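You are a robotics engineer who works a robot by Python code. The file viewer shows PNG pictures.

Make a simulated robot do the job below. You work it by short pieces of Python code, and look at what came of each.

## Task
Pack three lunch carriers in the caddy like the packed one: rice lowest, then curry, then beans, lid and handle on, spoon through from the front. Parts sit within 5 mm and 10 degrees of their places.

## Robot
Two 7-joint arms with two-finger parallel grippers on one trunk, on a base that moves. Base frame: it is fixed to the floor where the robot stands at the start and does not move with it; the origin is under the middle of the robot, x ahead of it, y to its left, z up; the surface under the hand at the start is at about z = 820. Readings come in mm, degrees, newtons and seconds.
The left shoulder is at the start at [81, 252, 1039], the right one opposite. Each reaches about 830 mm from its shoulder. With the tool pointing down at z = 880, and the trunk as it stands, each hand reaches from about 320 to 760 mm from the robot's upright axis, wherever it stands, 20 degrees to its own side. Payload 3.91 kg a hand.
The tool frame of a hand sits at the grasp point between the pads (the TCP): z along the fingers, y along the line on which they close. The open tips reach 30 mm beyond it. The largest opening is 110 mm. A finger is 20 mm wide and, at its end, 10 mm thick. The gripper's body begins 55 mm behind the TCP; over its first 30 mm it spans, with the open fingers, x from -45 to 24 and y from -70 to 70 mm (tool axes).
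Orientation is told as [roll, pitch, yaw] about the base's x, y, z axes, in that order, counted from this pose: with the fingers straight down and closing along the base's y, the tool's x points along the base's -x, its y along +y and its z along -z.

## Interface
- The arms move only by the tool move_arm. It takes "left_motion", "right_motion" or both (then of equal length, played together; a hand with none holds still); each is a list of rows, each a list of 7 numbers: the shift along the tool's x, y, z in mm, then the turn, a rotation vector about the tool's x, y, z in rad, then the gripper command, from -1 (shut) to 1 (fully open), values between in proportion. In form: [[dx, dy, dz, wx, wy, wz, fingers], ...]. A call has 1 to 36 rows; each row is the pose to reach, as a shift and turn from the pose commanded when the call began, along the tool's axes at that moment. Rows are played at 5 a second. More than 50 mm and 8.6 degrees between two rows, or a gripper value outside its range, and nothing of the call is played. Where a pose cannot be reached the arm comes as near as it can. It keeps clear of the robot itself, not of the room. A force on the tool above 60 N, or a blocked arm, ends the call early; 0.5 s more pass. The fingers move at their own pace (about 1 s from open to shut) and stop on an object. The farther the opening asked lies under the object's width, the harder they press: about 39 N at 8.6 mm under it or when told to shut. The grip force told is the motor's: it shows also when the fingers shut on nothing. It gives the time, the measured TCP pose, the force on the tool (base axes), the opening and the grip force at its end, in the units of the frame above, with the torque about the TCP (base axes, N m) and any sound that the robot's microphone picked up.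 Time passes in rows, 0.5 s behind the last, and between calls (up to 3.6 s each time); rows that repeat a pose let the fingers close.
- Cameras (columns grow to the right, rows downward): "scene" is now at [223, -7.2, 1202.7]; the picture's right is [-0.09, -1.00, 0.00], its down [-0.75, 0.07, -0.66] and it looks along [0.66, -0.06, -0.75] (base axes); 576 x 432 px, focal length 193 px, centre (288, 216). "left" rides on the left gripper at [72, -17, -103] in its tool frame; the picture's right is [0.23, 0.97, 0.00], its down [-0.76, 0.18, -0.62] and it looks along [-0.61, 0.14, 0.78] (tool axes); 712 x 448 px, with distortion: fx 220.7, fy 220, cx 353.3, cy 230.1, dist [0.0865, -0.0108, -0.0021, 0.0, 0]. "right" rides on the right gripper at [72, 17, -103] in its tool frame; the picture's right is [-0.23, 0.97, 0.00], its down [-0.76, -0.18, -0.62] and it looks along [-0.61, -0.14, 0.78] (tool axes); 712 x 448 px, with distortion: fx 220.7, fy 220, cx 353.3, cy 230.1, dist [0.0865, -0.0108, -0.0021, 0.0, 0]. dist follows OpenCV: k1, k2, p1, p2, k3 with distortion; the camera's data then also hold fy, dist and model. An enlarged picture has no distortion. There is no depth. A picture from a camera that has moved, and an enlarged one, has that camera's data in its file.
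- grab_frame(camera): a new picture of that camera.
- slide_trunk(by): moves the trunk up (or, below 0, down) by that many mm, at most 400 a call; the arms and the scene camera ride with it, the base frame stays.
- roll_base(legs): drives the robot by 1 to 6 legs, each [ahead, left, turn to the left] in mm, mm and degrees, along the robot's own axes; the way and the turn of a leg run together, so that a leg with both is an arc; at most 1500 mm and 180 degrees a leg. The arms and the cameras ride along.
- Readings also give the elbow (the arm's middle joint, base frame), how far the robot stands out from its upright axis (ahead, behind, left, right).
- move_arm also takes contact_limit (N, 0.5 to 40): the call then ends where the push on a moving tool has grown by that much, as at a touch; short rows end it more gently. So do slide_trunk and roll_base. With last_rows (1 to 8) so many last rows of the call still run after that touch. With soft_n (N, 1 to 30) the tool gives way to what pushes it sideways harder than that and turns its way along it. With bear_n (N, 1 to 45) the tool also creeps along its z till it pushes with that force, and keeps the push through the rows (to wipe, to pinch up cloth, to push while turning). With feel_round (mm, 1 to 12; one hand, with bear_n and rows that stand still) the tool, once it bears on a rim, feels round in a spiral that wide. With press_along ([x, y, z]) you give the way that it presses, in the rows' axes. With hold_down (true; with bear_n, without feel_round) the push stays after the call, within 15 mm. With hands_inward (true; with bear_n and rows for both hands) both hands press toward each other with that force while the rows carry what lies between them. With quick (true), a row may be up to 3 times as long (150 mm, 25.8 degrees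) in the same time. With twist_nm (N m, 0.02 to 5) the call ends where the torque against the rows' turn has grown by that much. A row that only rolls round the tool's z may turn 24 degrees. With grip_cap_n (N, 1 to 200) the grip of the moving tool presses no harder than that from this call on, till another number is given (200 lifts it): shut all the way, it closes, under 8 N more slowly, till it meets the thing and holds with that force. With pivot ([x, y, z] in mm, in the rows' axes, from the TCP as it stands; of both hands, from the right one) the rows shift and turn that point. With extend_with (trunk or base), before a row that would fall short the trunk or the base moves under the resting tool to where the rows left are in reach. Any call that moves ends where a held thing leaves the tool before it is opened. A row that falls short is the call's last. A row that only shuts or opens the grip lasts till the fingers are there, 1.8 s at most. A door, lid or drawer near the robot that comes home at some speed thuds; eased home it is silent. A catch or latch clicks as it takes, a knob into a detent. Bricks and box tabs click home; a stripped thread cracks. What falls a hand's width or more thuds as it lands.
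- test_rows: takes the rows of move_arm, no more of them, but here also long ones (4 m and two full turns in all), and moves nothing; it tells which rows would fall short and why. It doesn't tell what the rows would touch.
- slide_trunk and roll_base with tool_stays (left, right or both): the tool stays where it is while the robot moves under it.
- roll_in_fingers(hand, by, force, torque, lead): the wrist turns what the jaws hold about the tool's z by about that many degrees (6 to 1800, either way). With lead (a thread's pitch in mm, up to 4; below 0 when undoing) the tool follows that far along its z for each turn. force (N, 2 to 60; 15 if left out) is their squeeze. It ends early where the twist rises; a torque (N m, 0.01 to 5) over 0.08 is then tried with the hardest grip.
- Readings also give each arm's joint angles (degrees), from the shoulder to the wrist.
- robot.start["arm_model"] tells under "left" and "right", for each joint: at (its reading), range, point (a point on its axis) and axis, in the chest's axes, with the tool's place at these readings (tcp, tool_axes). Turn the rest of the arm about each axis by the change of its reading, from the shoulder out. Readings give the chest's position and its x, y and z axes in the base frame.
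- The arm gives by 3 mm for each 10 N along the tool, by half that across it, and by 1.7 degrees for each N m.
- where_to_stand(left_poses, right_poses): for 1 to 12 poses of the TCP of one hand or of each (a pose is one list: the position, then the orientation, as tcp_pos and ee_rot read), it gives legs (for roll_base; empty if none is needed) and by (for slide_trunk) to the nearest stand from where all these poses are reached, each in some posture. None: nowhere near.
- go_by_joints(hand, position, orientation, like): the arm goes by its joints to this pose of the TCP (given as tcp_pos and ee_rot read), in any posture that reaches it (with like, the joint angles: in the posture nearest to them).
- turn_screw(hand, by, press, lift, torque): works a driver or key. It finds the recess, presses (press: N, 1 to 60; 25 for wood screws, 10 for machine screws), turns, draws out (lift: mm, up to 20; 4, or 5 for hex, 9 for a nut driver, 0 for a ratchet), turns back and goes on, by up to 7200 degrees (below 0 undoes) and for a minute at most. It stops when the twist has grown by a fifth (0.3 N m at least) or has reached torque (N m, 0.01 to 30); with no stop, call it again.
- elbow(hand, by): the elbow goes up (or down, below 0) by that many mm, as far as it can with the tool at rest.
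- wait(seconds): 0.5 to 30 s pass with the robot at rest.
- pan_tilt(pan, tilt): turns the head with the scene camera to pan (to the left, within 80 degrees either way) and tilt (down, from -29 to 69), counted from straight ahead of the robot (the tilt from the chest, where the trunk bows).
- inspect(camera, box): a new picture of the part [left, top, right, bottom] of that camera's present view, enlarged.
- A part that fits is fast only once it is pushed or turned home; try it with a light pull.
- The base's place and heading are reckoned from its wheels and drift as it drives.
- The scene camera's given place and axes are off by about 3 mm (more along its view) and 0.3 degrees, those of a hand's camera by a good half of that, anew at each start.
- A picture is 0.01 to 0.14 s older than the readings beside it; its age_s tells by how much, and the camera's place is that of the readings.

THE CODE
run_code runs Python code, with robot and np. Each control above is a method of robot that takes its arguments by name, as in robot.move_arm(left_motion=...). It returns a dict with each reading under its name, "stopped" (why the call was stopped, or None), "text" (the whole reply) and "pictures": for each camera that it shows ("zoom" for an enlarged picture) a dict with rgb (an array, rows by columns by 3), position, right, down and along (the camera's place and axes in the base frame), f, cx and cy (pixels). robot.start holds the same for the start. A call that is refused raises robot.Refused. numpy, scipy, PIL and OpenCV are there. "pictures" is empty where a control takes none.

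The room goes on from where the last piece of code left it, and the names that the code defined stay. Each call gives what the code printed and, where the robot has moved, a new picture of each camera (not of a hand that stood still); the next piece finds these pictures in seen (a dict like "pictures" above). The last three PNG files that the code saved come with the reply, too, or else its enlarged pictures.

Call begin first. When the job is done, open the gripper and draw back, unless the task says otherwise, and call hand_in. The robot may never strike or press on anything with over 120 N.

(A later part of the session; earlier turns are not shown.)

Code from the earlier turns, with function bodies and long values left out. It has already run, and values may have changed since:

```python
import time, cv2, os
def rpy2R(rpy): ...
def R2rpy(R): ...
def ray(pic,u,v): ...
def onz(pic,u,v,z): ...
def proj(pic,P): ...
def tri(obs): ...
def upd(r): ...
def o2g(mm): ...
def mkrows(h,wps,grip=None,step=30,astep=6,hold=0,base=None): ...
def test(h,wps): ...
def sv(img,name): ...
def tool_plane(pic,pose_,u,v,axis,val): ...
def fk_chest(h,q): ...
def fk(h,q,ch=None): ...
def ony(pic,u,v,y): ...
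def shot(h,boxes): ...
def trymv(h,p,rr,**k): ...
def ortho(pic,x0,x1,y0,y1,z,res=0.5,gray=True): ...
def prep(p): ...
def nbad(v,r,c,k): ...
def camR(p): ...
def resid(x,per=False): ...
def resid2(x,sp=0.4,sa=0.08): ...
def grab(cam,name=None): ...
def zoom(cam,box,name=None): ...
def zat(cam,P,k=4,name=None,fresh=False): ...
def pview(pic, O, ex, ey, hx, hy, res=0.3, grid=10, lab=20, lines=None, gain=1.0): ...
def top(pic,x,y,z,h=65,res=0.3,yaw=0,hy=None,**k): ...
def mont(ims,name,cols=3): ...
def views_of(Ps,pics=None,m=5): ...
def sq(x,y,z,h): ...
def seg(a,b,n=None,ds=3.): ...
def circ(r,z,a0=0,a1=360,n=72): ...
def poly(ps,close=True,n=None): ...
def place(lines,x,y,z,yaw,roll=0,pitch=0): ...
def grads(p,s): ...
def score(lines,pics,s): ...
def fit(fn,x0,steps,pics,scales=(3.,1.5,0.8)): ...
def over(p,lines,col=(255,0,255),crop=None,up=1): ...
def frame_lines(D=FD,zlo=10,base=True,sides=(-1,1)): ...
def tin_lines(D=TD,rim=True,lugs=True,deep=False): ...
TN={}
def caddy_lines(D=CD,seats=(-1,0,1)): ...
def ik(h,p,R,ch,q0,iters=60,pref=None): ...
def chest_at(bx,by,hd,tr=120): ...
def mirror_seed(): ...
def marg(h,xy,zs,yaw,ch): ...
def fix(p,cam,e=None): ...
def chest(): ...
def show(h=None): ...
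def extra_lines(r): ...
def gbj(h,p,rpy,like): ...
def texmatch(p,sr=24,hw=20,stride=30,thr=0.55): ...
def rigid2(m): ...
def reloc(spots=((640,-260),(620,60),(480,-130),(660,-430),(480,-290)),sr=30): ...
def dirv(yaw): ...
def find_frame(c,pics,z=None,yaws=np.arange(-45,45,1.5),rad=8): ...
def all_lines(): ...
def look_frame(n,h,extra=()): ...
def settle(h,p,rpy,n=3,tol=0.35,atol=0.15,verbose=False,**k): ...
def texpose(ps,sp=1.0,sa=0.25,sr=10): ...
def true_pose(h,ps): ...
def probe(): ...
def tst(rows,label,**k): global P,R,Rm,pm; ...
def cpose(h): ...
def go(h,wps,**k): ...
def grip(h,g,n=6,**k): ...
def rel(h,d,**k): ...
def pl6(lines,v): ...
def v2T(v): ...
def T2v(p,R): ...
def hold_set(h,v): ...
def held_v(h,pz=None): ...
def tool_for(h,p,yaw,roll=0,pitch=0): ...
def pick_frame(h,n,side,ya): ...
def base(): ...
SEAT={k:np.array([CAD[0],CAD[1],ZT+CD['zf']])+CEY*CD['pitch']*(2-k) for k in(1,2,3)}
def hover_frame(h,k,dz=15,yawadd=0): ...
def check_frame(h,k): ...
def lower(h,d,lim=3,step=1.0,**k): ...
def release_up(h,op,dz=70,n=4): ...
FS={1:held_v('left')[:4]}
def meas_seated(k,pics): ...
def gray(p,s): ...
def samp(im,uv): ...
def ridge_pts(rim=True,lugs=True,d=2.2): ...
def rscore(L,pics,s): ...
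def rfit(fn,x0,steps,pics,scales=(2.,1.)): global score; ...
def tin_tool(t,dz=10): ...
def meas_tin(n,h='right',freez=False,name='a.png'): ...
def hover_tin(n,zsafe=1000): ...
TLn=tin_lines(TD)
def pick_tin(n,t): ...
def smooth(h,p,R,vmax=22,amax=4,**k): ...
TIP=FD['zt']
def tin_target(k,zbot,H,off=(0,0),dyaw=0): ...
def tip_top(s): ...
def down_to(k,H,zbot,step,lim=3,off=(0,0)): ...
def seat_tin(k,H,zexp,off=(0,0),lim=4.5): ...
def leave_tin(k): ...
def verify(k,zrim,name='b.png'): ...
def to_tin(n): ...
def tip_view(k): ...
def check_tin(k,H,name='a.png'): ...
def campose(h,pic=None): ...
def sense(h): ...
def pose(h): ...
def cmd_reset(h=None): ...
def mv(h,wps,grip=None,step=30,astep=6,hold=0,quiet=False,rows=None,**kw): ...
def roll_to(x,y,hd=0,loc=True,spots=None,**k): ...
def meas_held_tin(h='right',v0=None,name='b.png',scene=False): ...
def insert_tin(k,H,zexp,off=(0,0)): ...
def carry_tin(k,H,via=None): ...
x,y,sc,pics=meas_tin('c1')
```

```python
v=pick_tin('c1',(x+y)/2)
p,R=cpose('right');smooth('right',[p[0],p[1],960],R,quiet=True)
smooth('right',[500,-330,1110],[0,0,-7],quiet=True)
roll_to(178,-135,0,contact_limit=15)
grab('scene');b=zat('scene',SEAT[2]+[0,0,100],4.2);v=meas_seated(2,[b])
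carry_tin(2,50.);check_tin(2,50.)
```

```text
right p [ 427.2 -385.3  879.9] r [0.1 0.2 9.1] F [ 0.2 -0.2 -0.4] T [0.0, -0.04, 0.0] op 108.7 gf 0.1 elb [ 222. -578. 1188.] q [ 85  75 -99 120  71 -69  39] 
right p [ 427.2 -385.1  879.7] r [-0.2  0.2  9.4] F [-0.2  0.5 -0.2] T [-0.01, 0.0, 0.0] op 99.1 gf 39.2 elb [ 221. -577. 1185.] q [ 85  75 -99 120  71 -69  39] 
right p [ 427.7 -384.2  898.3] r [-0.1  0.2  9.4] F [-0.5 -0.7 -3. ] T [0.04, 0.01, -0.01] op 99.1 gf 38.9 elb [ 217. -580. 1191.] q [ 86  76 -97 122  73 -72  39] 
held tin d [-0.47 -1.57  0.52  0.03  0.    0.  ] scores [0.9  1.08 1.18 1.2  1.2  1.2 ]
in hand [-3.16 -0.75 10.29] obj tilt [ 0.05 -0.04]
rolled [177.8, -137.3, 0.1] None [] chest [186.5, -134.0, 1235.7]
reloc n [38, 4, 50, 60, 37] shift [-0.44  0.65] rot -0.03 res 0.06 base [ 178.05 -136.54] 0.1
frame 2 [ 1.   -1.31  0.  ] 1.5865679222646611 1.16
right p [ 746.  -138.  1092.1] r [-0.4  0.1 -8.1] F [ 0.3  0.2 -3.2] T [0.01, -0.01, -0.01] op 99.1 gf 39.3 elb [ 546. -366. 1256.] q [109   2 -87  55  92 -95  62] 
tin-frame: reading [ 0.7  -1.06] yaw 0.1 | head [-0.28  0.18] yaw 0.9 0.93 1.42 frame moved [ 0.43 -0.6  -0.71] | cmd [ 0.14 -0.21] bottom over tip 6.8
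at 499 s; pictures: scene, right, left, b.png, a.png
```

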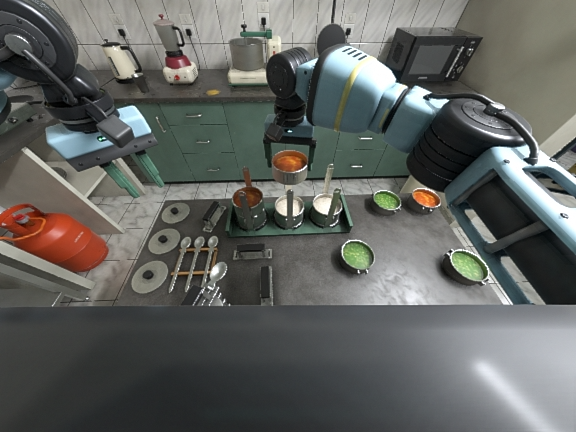

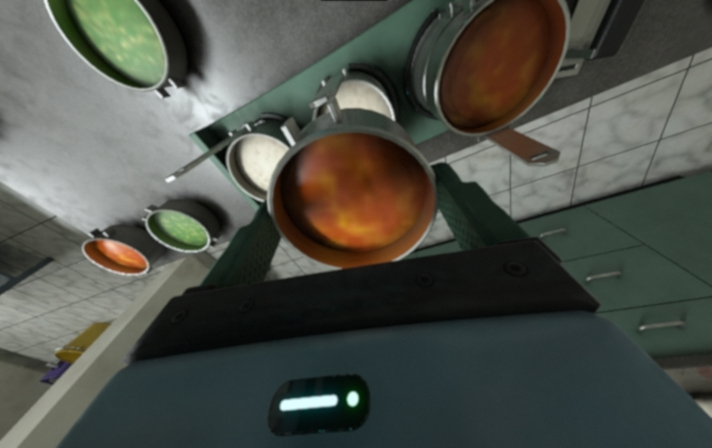

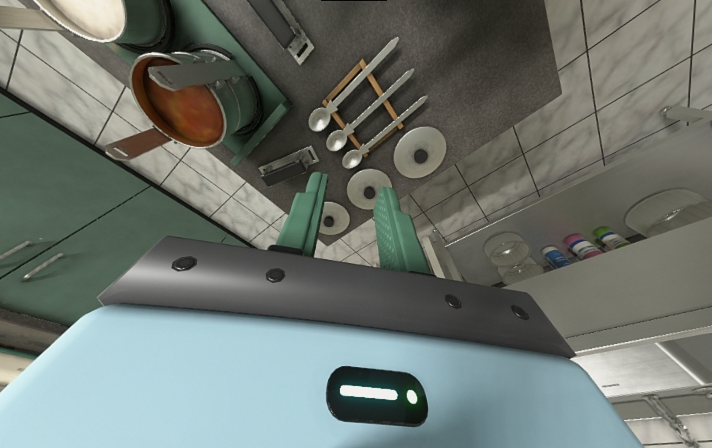

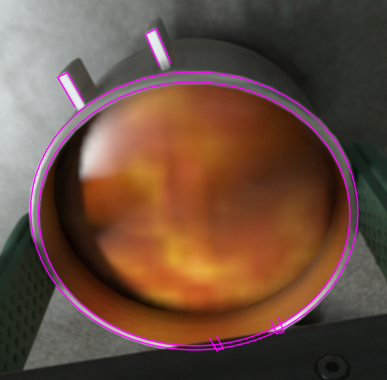

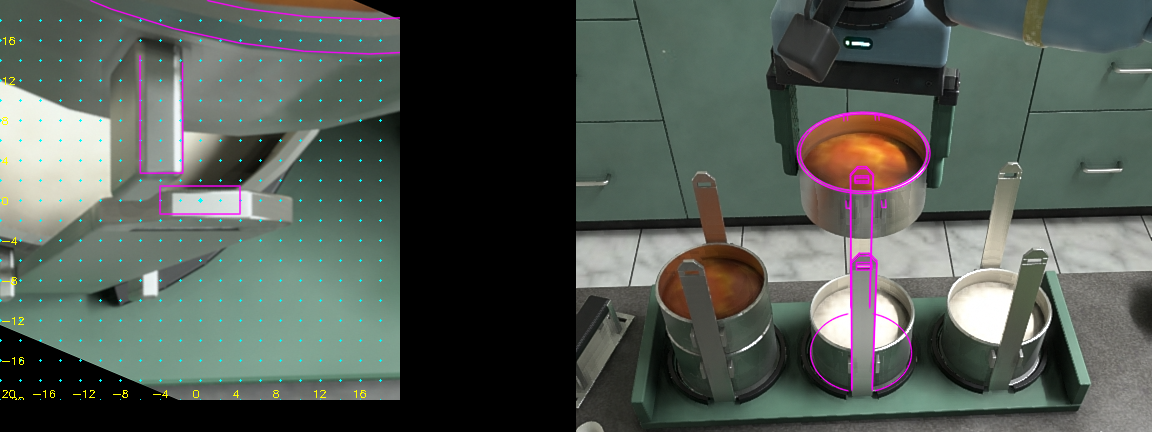

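```python
insert_tin(2,50.,63,off=(-0.2,-0.5))
os.replace('a.png','b.png')
go('right',[([680,-400,1100],[0,0,-10])],quiet=True)
for st in [(185,-250,0,185),(200,-270,0,185),(200,-240,0,185)]:
    ch=chest_at(*st);print('STAND',st,ch[0],'seat3',marg('right',SEAT[3],[950,1120],-7,ch),'seat2',marg('right',SEAT[2],[950,1120],-7,ch),{n:marg('right',TN[n],[875,1100],TN[n][3]-10,ch) for n in('c3','b3','b2')})
```

```text
bottom at 184.0 xy [-0.99 -0.5 ] F [0.6, 0.8, -3.0] T [-0.02, 0.02, 0.01] elb z 1247.1
bottom at 134.8 xy [0.73 0.72] F [-0.4, 0.1, -2.6] T [-0.02, 0.02, -0.02] elb z 1221.4
bottom at 95.2 xy [-2.6  -1.58] F [0.2, 0.0, -2.7] T [0.0, 0.01, -0.04] elb z 1196.3
bottom at 72.3 xy [-0.58 -1.29] F [1.0, 0.1, -2.5] T [0.0, -0.02, 0.01] elb z 1188.9
right p [ 745.9 -137.   955.7] r [-0.2  0.1 -8.4] F [ 0.2  0.1 -2.5] T [0.01, 0.01, -0.04] op 99.1 gf 39.0 elb [ 541. -361. 1186.] q [ 97   1 -93  53  86 -83  61] STOP:stopped in row 13 (right hand): the force on the tool changed by as much as was asked; the comm
bottom at 63.2 xy [0.61 0.03] F [0.2, 0.1, -2.5] T [0.01, 0.01, -0.04] elb z 1185.8
right p [ 746.  -137.   955.6] r [-0.2  0.2 -8.4] F [-0.6 -0.8 -0.3] T [-0.01, 0.0, 0.02] op 108.1 gf 0.1 elb [ 541. -361. 1186.] q [ 97   1 -93  53  86 -83  61] 
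right p [ 742.7 -138.6 1075.7] r [-0.2  0.1 -8.2] F [-0.2  0.3  0.2] T [-0.02, 0.02, 0.03] op 108.1 gf 0.1 elb [ 542. -367. 1246.] q [106   3 -86  57  89 -94  63] 
frame 2 [ 1.91 -1.4   0.  ] 1.3107876880738727 1.26
tin in 2 offset [-0.73 -1.5 ] rim 114.6 yaw 0.2 tilt [1.04 0.39] 0.58 1.41
STAND (185, -250, 0, 185) [ 210.59 -250.   1228.99] seat3  28/ 26 q4=62 elb=[ 563 -507 1198] seat2  X / X  q4=23 elb=[ 521 -344 1179] {'c3': ' 31/ 23 q4=33 elb=[ 522 -647 1151]', 'b3': ' 42/ 25 q4=51 elb=[ 536 -618 1155]', 'b2': ' 29/ 15 q4=114 elb=[ 310 -825 1193]'}
STAND (200, -270, 0, 185) [ 225.59 -270.   1228.99] seat3  27/ 26 q4=64 elb=[ 578 -518 1198] seat2  X / X  q4=24 elb=[ 536 -364 1177] {'c3': ' 42/ 24 q4=46 elb=[ 525 -692 1158]', 'b3': ' 42/ 26 q4=58 elb=[ 548 -645 1158]', 'b2': ' 24/ 15 q4=119 elb=[ 324 -845 1193]'}
STAND (200, -240, 0, 185) [ 225.59 -240.   1228.99] seat3  32/ 27 q4=69 elb=[ 577 -517 1201] seat2   7/  7 q4=40 elb=[ 555 -374 1181] {'c3': ' 40/ 23 q4=42 elb=[ 523 -664 1156]', 'b3': ' 42/ 26 q4=58 elb=[ 542 -631 1159]', 'b2': ' 27/ 14 q4=116 elb=[ 309 -819 1197]'}
at 528 s; pictures: scene, right, b.png
```

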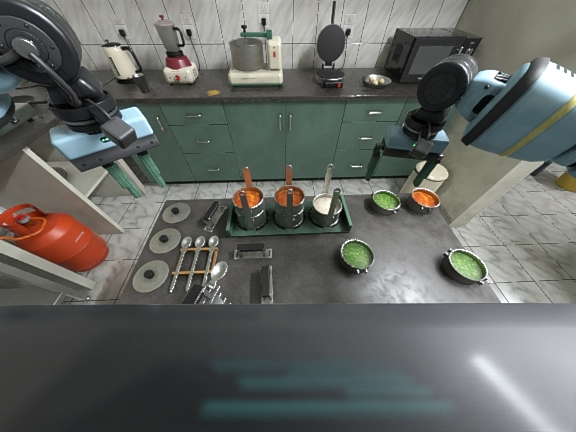

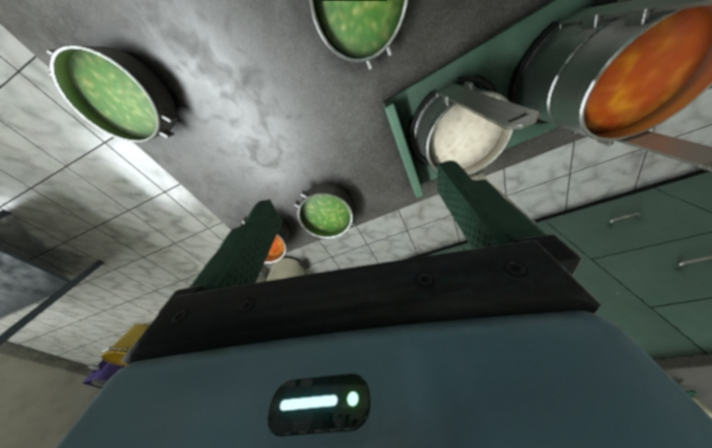

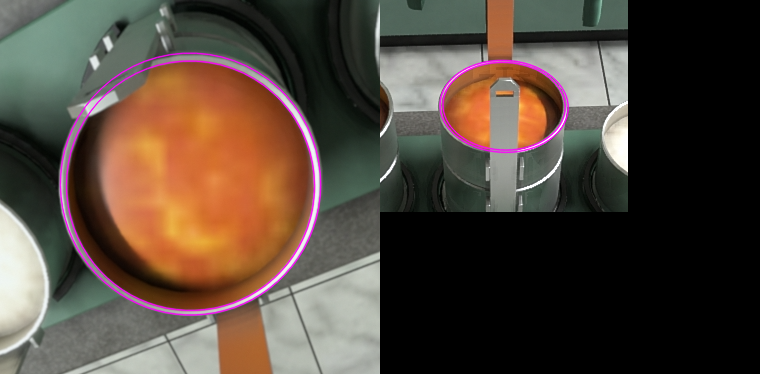

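```python
roll_to(203,-252,0,spots=((640,-260),(620,60),(560,-150),(660,-430),(720,-440),(560,-480)))
grab('scene');b=zat('scene',SEAT[3]+[0,0,100],4.2);v=meas_seated(3,[b])
x,y,sc,pics=to_tin('c3')
```

```text
rolled [200.7, -249.4, 0.6] None [] chest [211.6, -247.2, 1237.1]
reloc n [31, 5, 48, 39, 36, 39] shift [ 0.05 -0.35] rot -0.00 res 0.09 base [ 201.   -248.99] 0.6
frame 3 [ 0.98 -0.73  0.  ] 2.8903963860203943 1.19
right p [ 816.1 -659.1  937.6] r [  0.   -0.1 -26.8] F [0.6 0.4 0.7] T [0.0, 0.03, 0.0] op 108.1 gf 0.0 elb [ 511. -673. 1176.] q [ 92  37 -86  44  86 -81  35] 
c3 ridge [ 817.5  -662.43  868.9   -17.42] 0.85 edges [ 817.06 -662.09  868.9   -16.67] 1.52 d [-1.03  0.96  0.    0.58] h 50.0
at 533 s; pictures: scene, right, left, a.png
```

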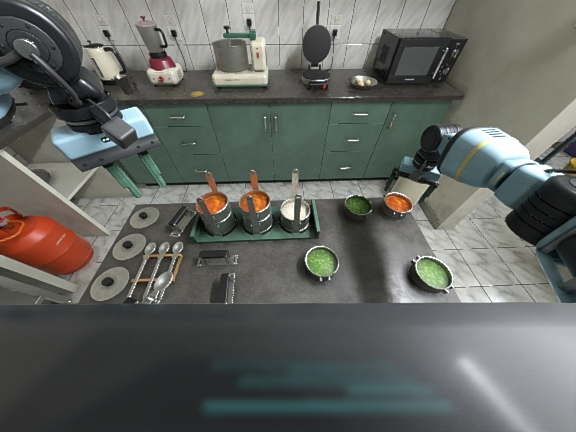

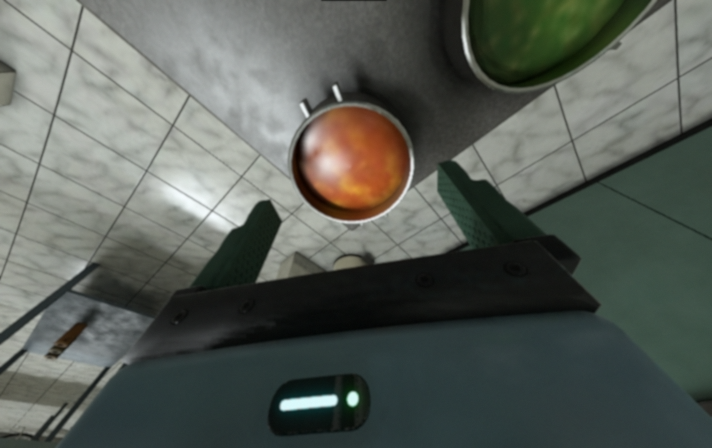

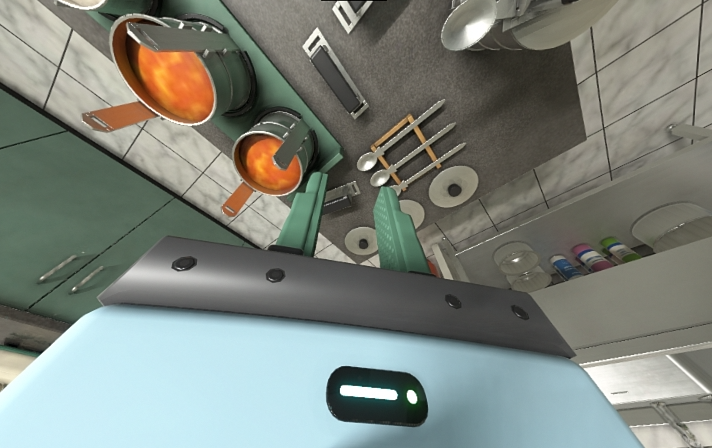

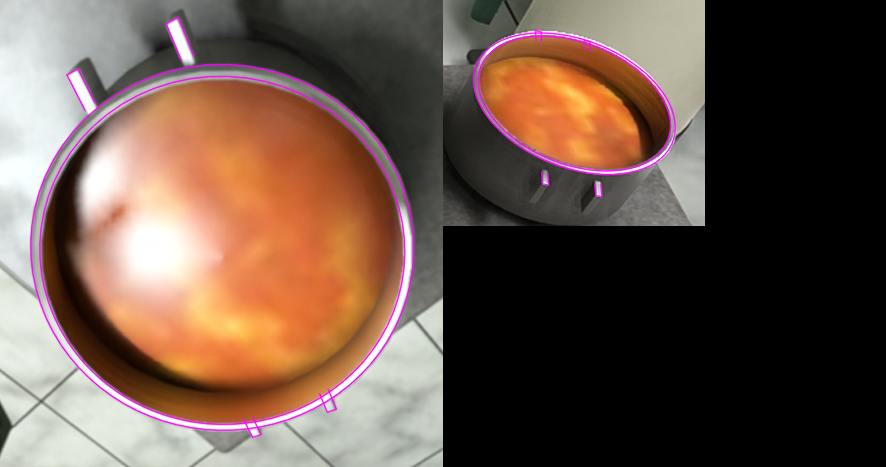

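```python
print(test('right',[(tin_tool((x+y)/2)[0],tin_tool((x+y)/2)[1])]))
v=pick_tin('c3',(x+y)/2)
carry_tin(3,50.);check_tin(3,50.)
```

```text
every row is in reach
right p [ 816.3 -661.9  878.9] r [  0.   -0.1 -26.8] F [ 0.8  0.9 -0.1] T [0.0, -0.04, 0.0] op 108.1 gf 0.1 elb [ 517. -649. 1146.] q [ 87  32 -85  35  85 -76  30] 
right p [ 816.8 -662.1  879.5] r [  0.   -0.  -27.4] F [-0.2  0.4  0.7] T [-0.03, -0.06, -0.03] op 98.8 gf 38.8 elb [ 517. -649. 1146.] q [ 87  32 -85  35  85 -76  31] 
right p [ 815.8 -661.5  899.1] r [  0.1  -0.1 -27.4] F [-0.1  0.  -3.4] T [-0.05, -0.02, -0.03] op 98.8 gf 38.4 elb [ 513. -656. 1155.] q [ 88  34 -84  39  84 -78  33] 
held tin d [ 0.85 -1.22  0.43  0.31  0.    0.  ] scores [1.32 1.32 1.32 1.32 1.32 1.32]
in hand [-1.8  -0.65 10.19] obj tilt [ 0.09 -0.09]
right p [ 756.  -272.6 1092.9] r [-0.2  0.1 -8.1] F [-0.3 -0.3 -2.3] T [0.01, 0.03, 0.01] op 98.8 gf 39.1 elb [ 569. -511. 1248.] q [107   8 -85  65  90 -96  66] 
tin-frame: reading [ 2.05 -0.86] yaw -0.3 | head [ 1.07 -0.23] yaw 0.5 0.99 1.36 frame moved [ 0.34 -0.3  -0.57] | cmd [ 0.34 -0.14] bottom over tip 7.7
at 552 s; pictures: scene, right, b.png, a.png
```

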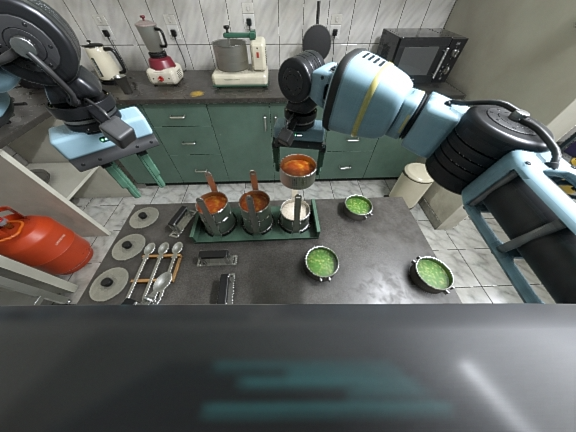

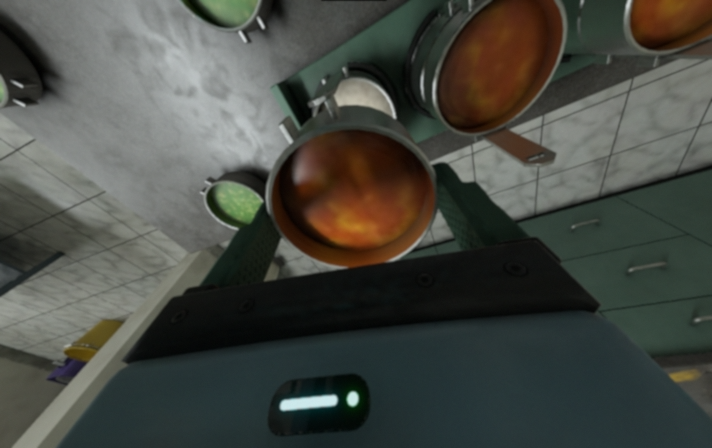

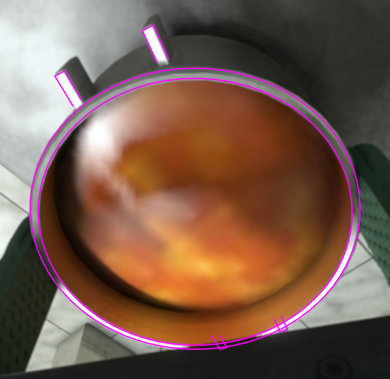

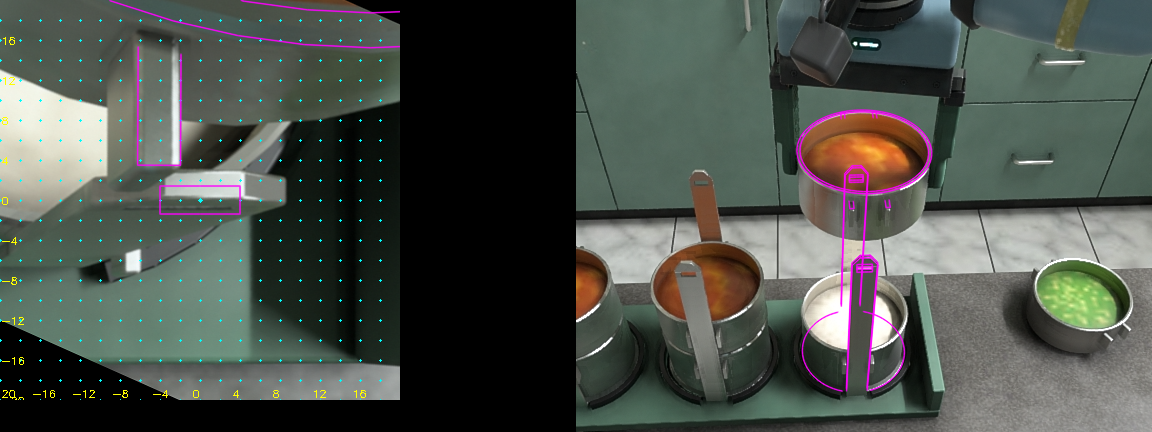

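```python
insert_tin(3,50.,63,off=(0.2,0))
os.replace('a.png','b.png')
x,y,sc,pics=to_tin('b3')
```

```text
bottom at 181.5 xy [1.09 0.18] F [0.1, 0.2, -3.1] T [0.03, 0.0, -0.04] elb z 1239.2
bottom at 133.5 xy [ 0.96 -0.17] F [0.4, 0.5, -2.8] T [0.01, -0.02, -0.01] elb z 1213.6
bottom at 96.1 xy [ 0.68 -1.07] F [-1.1, -0.4, -2.2] T [0.03, 0.01, 0.0] elb z 1194.5
bottom at 71.5 xy [1.43 0.77] F [0.5, 0.0, -2.9] T [0.0, 0.02, 0.0] elb z 1178.9
right p [ 754.5 -271.7  955.9] r [ 0.1 -0.2 -7.8] F [-0.5 -0.2 -2.7] T [-0.01, 0.03, -0.01] op 98.8 gf 38.9 elb [ 563. -511. 1175.] q [ 95   8 -90  64  82 -85  65] STOP:stopped in row 13 (right hand): the force on the tool changed by as much as was asked; the comm
bottom at 63.5 xy [0.56 0.18] F [-0.5, -0.2, -2.7] T [-0.01, 0.03, -0.01] elb z 1175.1
right p [ 754.4 -271.6  955.8] r [ 0.1 -0.2 -7.8] F [ 0.2  0.5 -0.1] T [0.01, 0.0, 0.01] op 108.1 gf 0.0 elb [ 563. -511. 1175.] q [ 95   8 -90  64  82 -85  65] 
right p [ 755.5 -273.9 1074.8] r [ 0.  -0.2 -7.7] F [ 0.5  0.1 -0.3] T [0.01, -0.01, 0.02] op 108.1 gf 0.2 elb [ 567. -515. 1236.] q [105   8 -84  66  88 -95  66] 
frame 3 [ 1.27 -1.03  0.  ] 2.8466526215157417 1.16
tin in 3 offset [ 2.97 -1.65] rim 110.9 yaw -2.3 tilt [-0.68 -0.4 ] 0.52 1.30
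right p [ 808.4 -513.3  934.2] r [-0.1  0.1 20.9] F [-0.6 -0.4  0. ] T [0.02, -0.02, 0.0] op 108.1 gf 0.1 elb [ 532. -636. 1172.] q [ 92  30 -87  59  82 -82   9] 
b3 ridge [ 810.59 -512.55  862.9    30.42] 0.77 edges [ 810.38 -512.57  862.9    31.04] 1.39 d [-0.93  0.24  0.    0.04] h 44.0
at 582 s; pictures: scene, right, b.png, a.png
```

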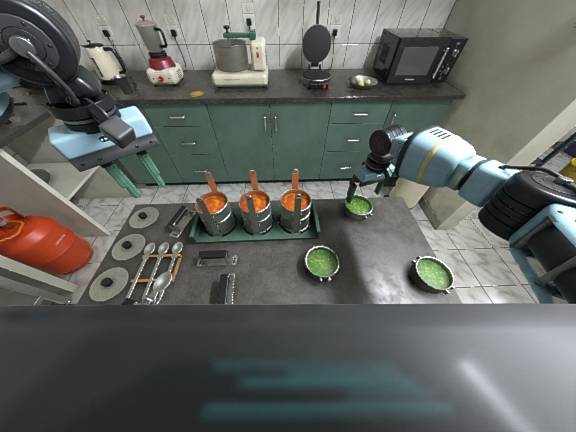

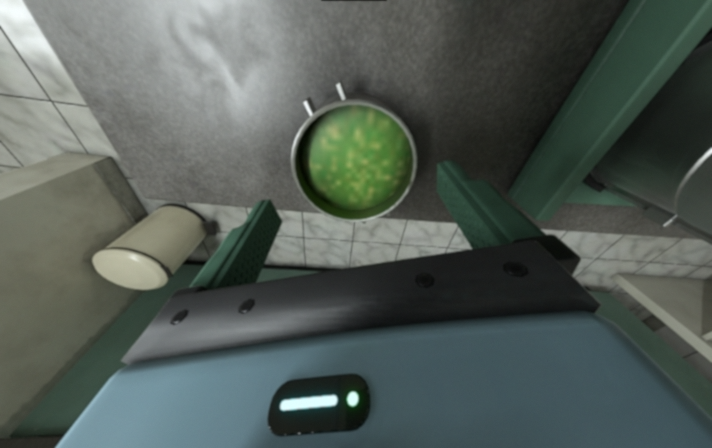

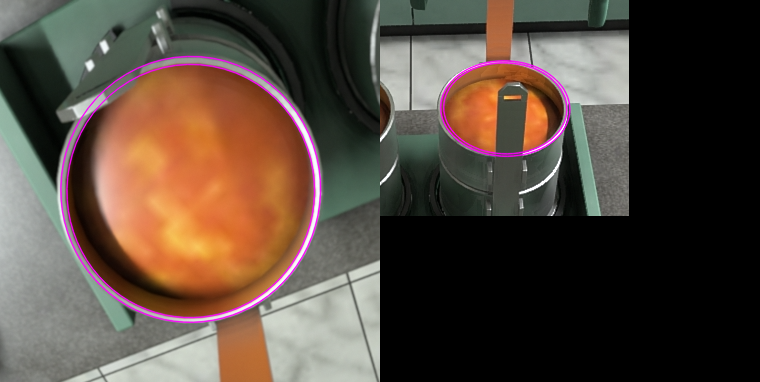

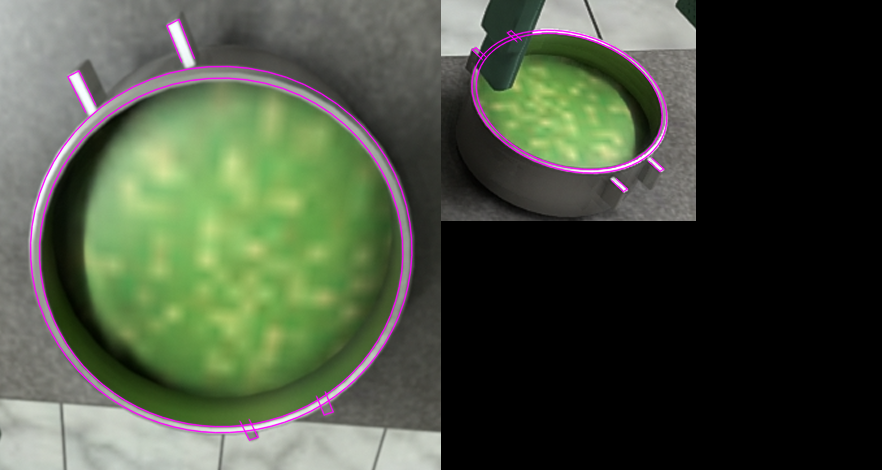

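```python
v=pick_tin('b3',(x+y)/2)
carry_tin(3,44.);check_tin(3,44.)
```

```text
right p [ 807.2 -512.7  872.9] r [-0.   0.1 21. ] F [0.1 0.3 0.2] T [0.02, -0.01, 0.02] op 108.1 gf 0.0 elb [ 530. -622. 1139.] q [ 87  27 -87  53  80 -77   6] 
right p [ 806.3 -513.3  872.6] r [-0.   0.1 20.5] F [-0.9  0.8 -0.1] T [-0.03, 0.0, -0.01] op 98.7 gf 38.9 elb [ 530. -622. 1139.] q [ 87  27 -87  53  80 -77   7] 
right p [ 808.5 -513.4  894. ] r [ 0.  -0.  20.5] F [-0.1  0.  -1.9] T [0.01, -0.03, 0.0] op 98.7 gf 39.1 elb [ 533. -628. 1151.] q [ 89  28 -88  55  82 -78   8] 
held tin d [-0.76 -0.14  0.43  0.27  0.    0.  ] scores [1.07 1.07 1.07 1.07 1.07 1.07]
in hand [-3.43 -0.59  9.28] obj tilt [ 0.03 -0.1 ]
right p [ 753.4 -271.6 1085.2] r [-0.   0.  -7.7] F [ 0.2  0.  -2.4] T [0.01, -0.02, -0.03] op 98.7 gf 39.2 elb [ 568. -515. 1239.] q [105   8 -83  66  88 -97  66] 
tin-frame: reading [0.78 0.4 ] yaw 0.0 | head [2.28 0.74] yaw 0.1 0.95 1.33 frame moved [-0.23  0.09  0.19] | cmd [0.13 0.07] bottom over tip 6.8
at 599 s; pictures: scene, right, b.png, a.png
```

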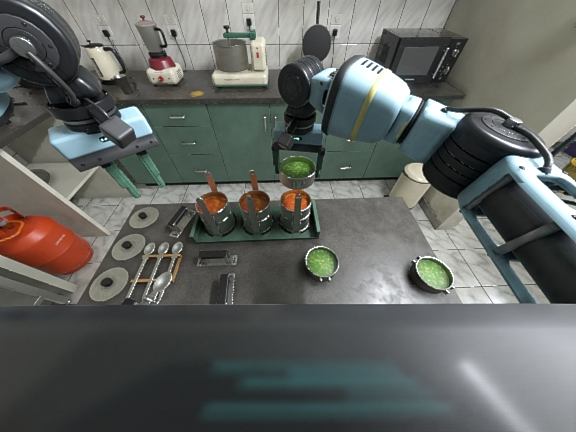

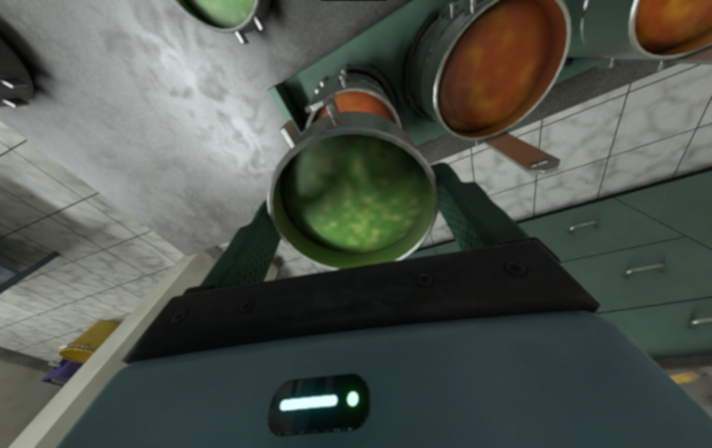

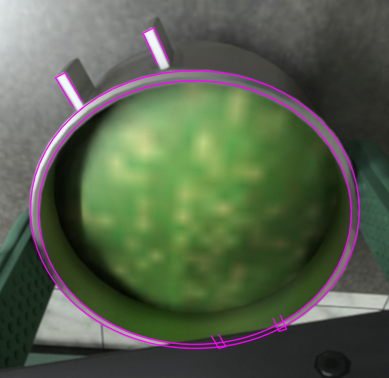

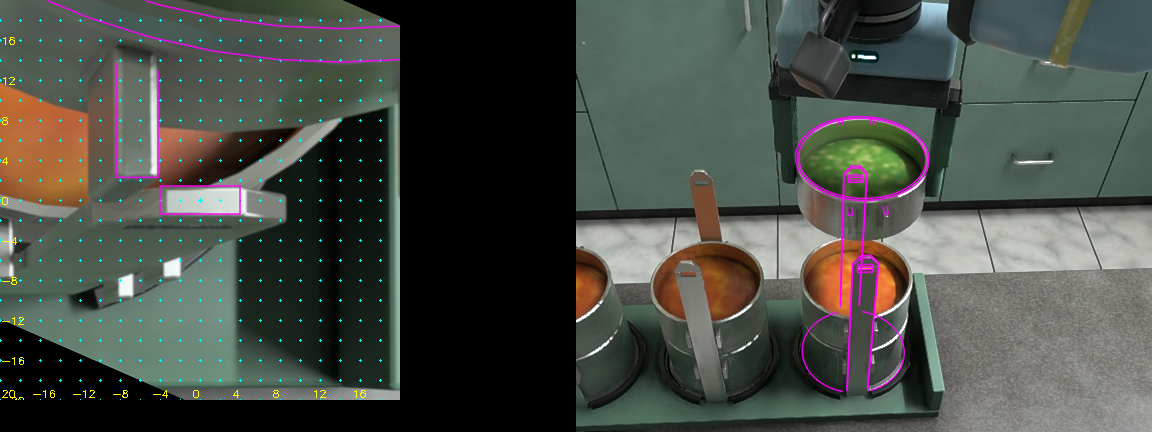

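```python
insert_tin(3,44.,109,off=(-0.4,-0.3))
os.replace('a.png','b.png')
go('right',[([640,-560,1100],[0,0,0])],quiet=True)
roll_to(178,-135,0)
x,y,sc,pics=to_tin('b2')
```

```text
bottom at 182.7 xy [-1.21 -1.51] F [-0.4, -0.4, -2.2] T [-0.01, -0.01, -0.01] elb z 1232.7
bottom at 141.3 xy [-0.72 -1.17] F [0.3, -0.3, -2.1] T [-0.02, -0.01, 0.0] elb z 1209.8
bottom at 118.8 xy [ 1.09 -0.91] F [-0.3, -0.8, -1.9] T [-0.01, 0.01, 0.01] elb z 1201.5
right p [ 753.2 -272.2  996.3] r [-0.   0.1 -7.7] F [0.  0.4 0.7] T [0.08, -0.03, -0.03] op 98.7 gf 39.3 elb [ 566. -515. 1198.] q [ 98   9 -88  66  84 -89  66] STOP:stopped in row 13 (right hand): the force on the tool changed by as much as was asked; the comm
bottom at 110.8 xy [ 0.56 -0.24] F [0.0, 0.4, 0.7] T [0.08, -0.03, -0.03] elb z 1197.6
right p [ 751.3 -273.2  994.7] r [-0.1  0.1 -7.8] F [ 0.   0.1 -0.9] T [-0.01, 0.01, 0.02] op 107.9 gf 0.1 elb [ 563. -520. 1197.] q [ 98   9 -88  66  84 -89  66] 
right p [ 751.7 -272.6 1075.3] r [-0.  -0.  -7.8] F [-0.6  0.5 -0.3] T [-0.02, 0.01, 0.0] op 107.9 gf 0.2 elb [ 570. -517. 1232.] q [104   9 -83  66  87 -96  66] 
frame 3 [ 1.02 -0.98  0.  ] 3.02318330390551 0.91
tin in 3 offset [ 0.96 -1.05] rim 152.5 yaw -0.1 tilt [-0.   -0.79] 0.62 1.46
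rolled [182.5, -131.7, -0.2] None [] chest [189.2, -132.8, 1236.4]
reloc n [36, 4, 42, 54, 47] shift [0.25 0.18] rot 0.05 res 0.10 base [ 182.94 -131.43] -0.16
right p [ 548.4 -678.6  931.5] r [ 0.1 -0.1 21.4] F [-0.4  0.7  0.6] T [-0.02, -0.02, 0.0] op 107.9 gf 0.1 elb [ 257. -715. 1212.] q [ 81  86 -84  99  86 -73  -8] 
b2 ridge [ 548.38 -674.98  862.9    31.67] 0.84 edges [ 548.3  -674.95  862.9    31.75] 1.41 d [0.09 1.09 0.   0.25] h 44.0
at 627 s; pictures: scene, right, left, b.png, a.png
```

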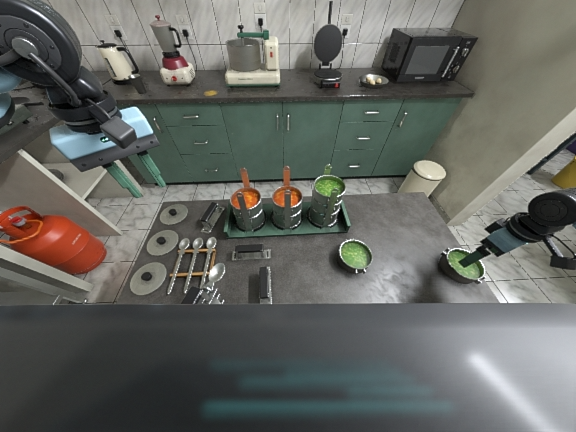

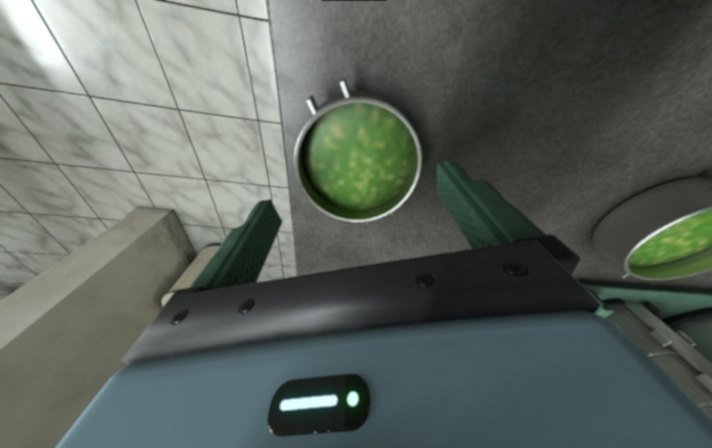

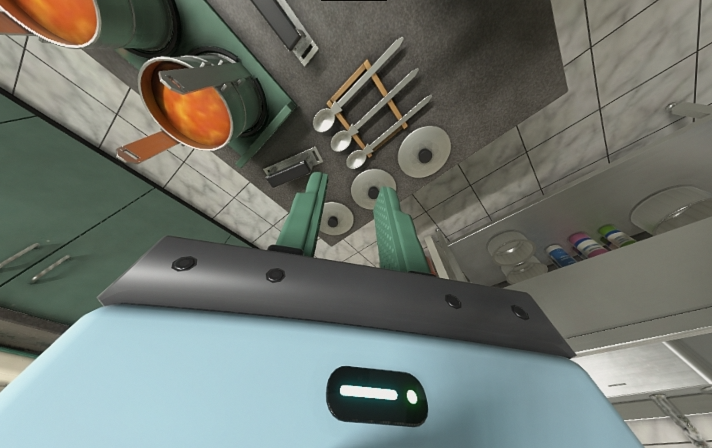

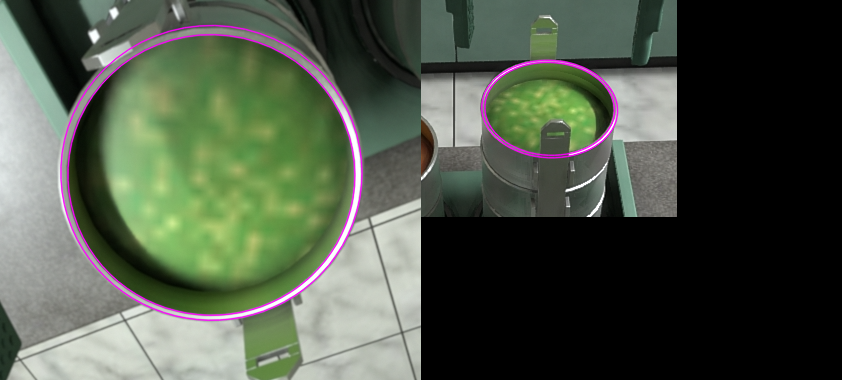

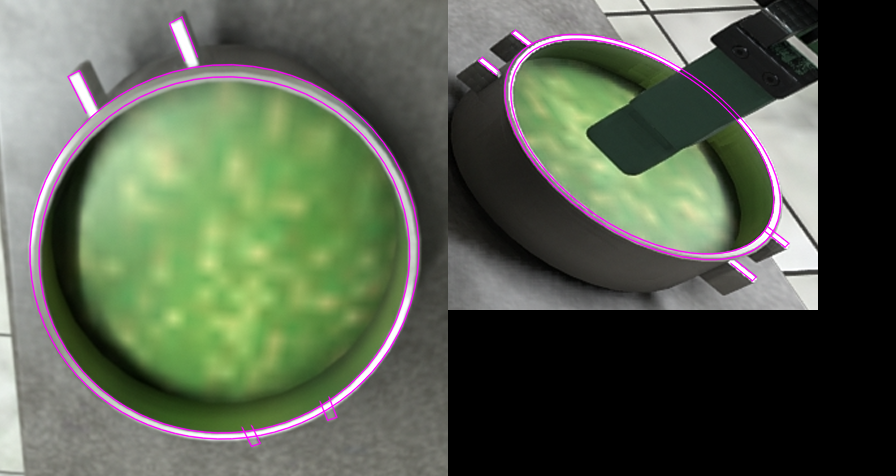

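```python
v=pick_tin('b2',(x+y)/2)
grab('scene');b=zat('scene',SEAT[2]+[0,0,100],4.2);v=meas_seated(2,[b])
carry_tin(2,44.);check_tin(2,44.)
```

```text
right p [ 544.5 -675.6  872.2] r [ 0.1  0.  21.9] F [-0.6  0.1 -0.5] T [-0.01, 0.01, -0.02] op 107.9 gf 0.1 elb [ 270. -712. 1198.] q [ 75  83 -87  95  84 -65  -8] 
right p [ 544.4 -675.6  872.2] r [ 0.1  0.  21.9] F [ 0.4 -0.5 -1. ] T [-0.03, 0.0, -0.02] op 99.0 gf 39.2 elb [ 270. -712. 1198.] q [ 75  83 -87  95  84 -65  -8] 
right p [ 544.4 -676.   895. ] r [ 0.1  0.  21.8] F [ 0.1  1.  -1.9] T [0.01, 0.01, -0.01] op 99.0 gf 38.5 elb [ 262. -713. 1205.] q [ 76  84 -86  97  84 -67  -8] 
held tin d [-0.81  0.08 -0.83  0.02  0.    0.  ] scores [0.95 1.18 1.18 1.18 1.18 1.18]
in hand [-3.13 -0.56 10.16] obj tilt [0.02 0.03]
frame 2 [ 1.76 -1.37  0.  ] 1.3644740298999634 1.25
right p [ 746.5 -136.  1084.9] r [ 0.2 -0.2 -8.4] F [ 0.5  0.7 -1.8] T [-0.01, 0.0, 0.02] op 99.0 gf 38.6 elb [ 542. -359. 1232.] q [103   1 -78  55  82 -99  62] 
tin-frame: reading [0.5 1.3] yaw 0.1 | head [-0.19  1.62] yaw 1.5 1.04 1.35 frame moved [ 0.32 -0.15 -0.14] | cmd [0.08 0.22] bottom over tip 5.7
at 648 s; pictures: scene, right, b.png, a.png
```

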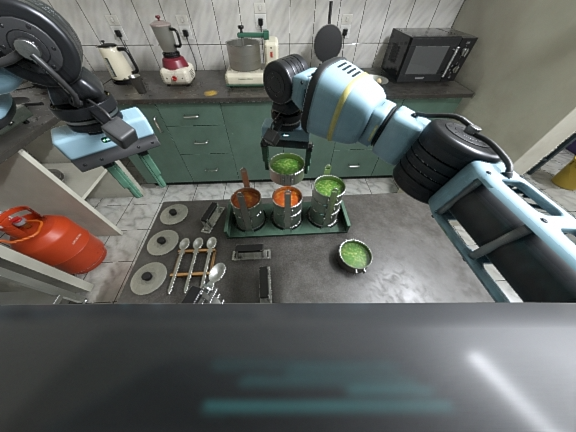

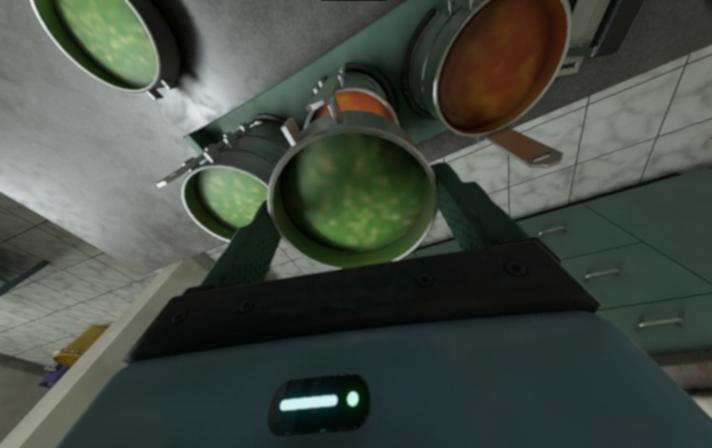

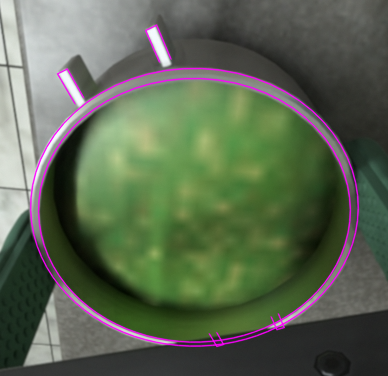

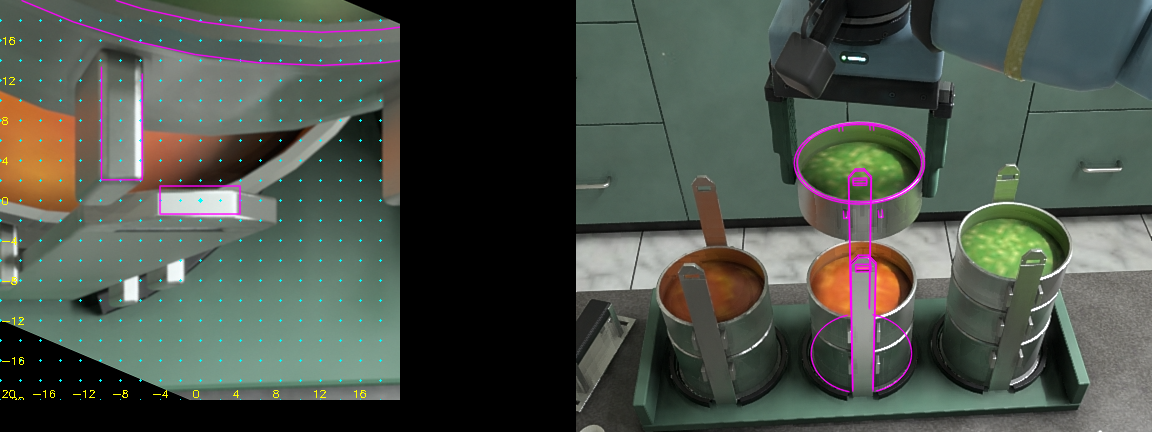

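```python
insert_tin(2,44.,109,off=(0,-0.2))
os.replace('a.png','b.png')
go('right',[([620,-480,1100],[0,0,-5])],quiet=True)
roll_to(175,5,0)
grab('scene');b=zat('scene',SEAT[1]+[0,0,100],4.2);v=meas_seated(1,[b])
x,y,sc,pics=to_tin('b1')
```

```text
bottom at 184.1 xy [0.76 0.38] F [-0.5, 0.8, -1.8] T [-0.02, 0.03, -0.03] elb z 1221.4
right p [ 746.8 -137.5 1052.2] r [ 0.1 -0.1 -8.3] F [-0.6  0.5 -1.5] T [0.01, 0.03, 0.01] op 99.0 gf 38.9 elb [ 539. -365. 1212.] q [100   1 -79  55  80 -96  62] STOP:stopped in row 11 (right hand): the force on the tool changed by as much as was asked; the comm
bottom at 165.8 xy [ 0.81 -0.23] F [-0.6, 0.5, -1.5] T [0.01, 0.03, 0.01] elb z 1211.5
Traceback (most recent call last):
  File "code94", line 2, in <module>
    insert_tin(2,44.,109,off=(0,-0.2))
    ~~~~~~~~~~^^^^^^^^^^^^^^^^^^^^^^^^
  File "code79", line 16, in insert_tin
    if r['stopped']: raise RuntimeError('touch at the lugs')
                     ^^^^^^^^^^^^^^^^^^^^^^^^^^^^^^^^^^^^^^^
RuntimeError: touch at the lugs
at 654 s; pictures: scene, right
```

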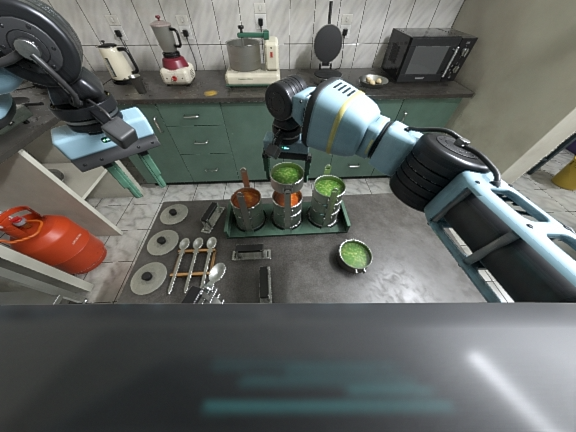

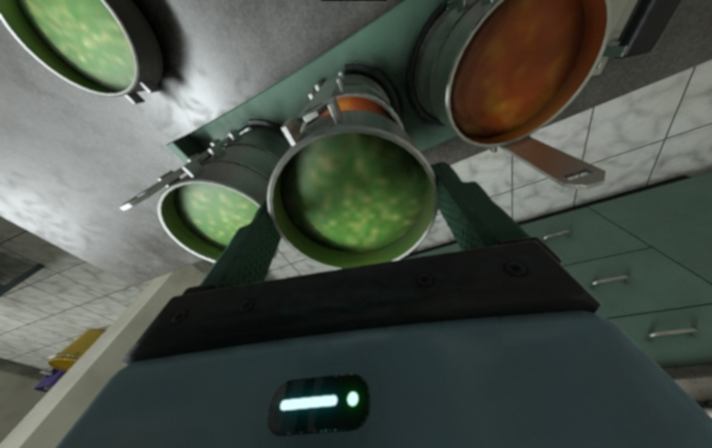

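```python
grab('right');grab('scene');k=2;f=FS[k];near=np.r_[f[:2],SEAT[k][2]+TIP]-53.8*dirv(f[3])
a=zat('right',near,5);b=zat('scene',near+[25,0,0],6)
v=held_v('right');w,sw=fit(lambda v:pl6(TLn,v),v,[1,1,0,.7,0,0],[b],(1.5,.8));print(w-v,w[:2]-f[:2],w[3]-f[3])
mont([a['rgb'],b['rgb']],'a.png')
```

```text
[0.26 0.5  0.   0.22 0.   0.  ] [1.07 0.27] 0.3652251918644924
at 654 s; pictures: a.png
```

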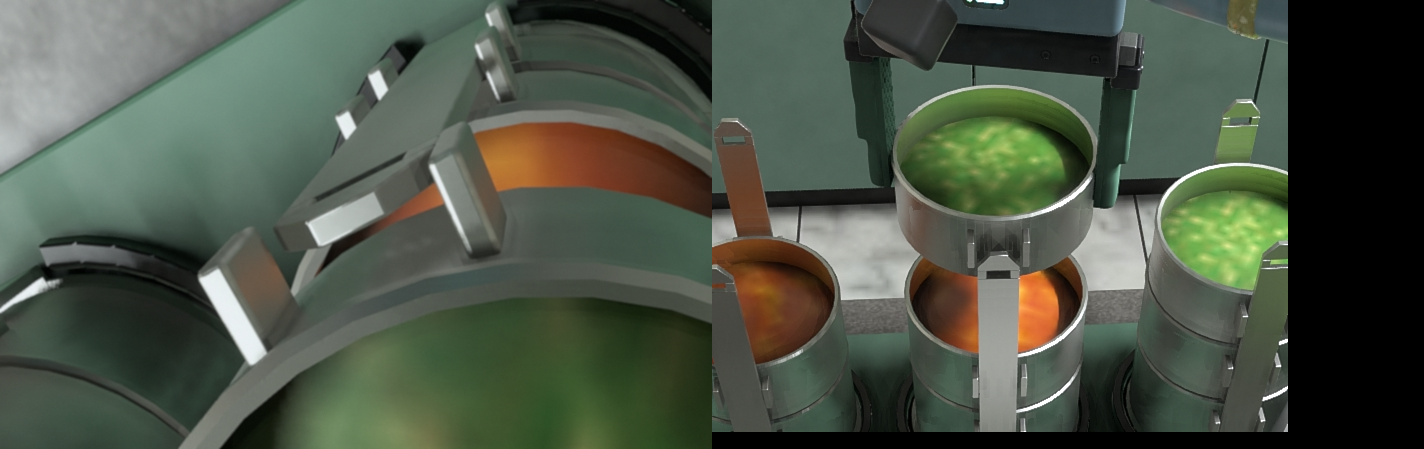

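```python
r=down_to(2,44.,TIP-44-4,0.8,off=(-0.4,0))
if not r['stopped']:
    z,r=seat_tin(2,44.,109,(-0.3,0))
    if r['stopped'] and -2.5<z-109<3.2: leave_tin(2);verify(2,153,'a.png')
```

```text
bottom at 144.7 xy [-0.03 -0.81] F [-1.0, -0.7, -1.5] T [0.02, 0.02, 0.02] elb z 1201.8
bottom at 117.3 xy [-0.03  0.31] F [0.1, -0.5, -1.7] T [-0.03, -0.01, 0.02] elb z 1185.7
right p [ 745.3 -137.1  996. ] r [ 0.2 -0.1 -8.5] F [0.4 0.4 0.3] T [0.04, 0.06, -0.01] op 99.0 gf 39.4 elb [ 539. -367. 1179.] q [ 94   1 -80  55  76 -92  61] STOP:stopped in row 15 (right hand): the force on the tool changed by as much as was asked; the comm
bottom at 109.6 xy [-0.72  0.25] F [0.4, 0.4, 0.3] T [0.04, 0.06, -0.01] elb z 1178.8
right p [ 745.8 -140.1  996.5] r [ 0.1 -0.1 -8.5] F [-0.1  0.7 -0.8] T [0.04, -0.03, -0.01] op 108.0 gf 0.1 elb [ 536. -364. 1180.] q [ 94   1 -80  55  76 -92  61] 
right p [ 745.2 -136.4 1074.6] r [ 0.1 -0.  -8.5] F [-0.6  0.5  0.6] T [0.0, -0.01, 0.0] op 108.0 gf 0.0 elb [ 539. -362. 1220.] q [100   0 -76  55  79 -99  61] 
frame 2 [ 1.2 -1.2  0. ] 1.3176858105725124 1.10
tin in 2 offset [-0.7  -0.65] rim 153.9 yaw -0.0 tilt [ 0.27 -0.3 ] 0.59 1.41
at 673 s; pictures: scene, right, a.png
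```

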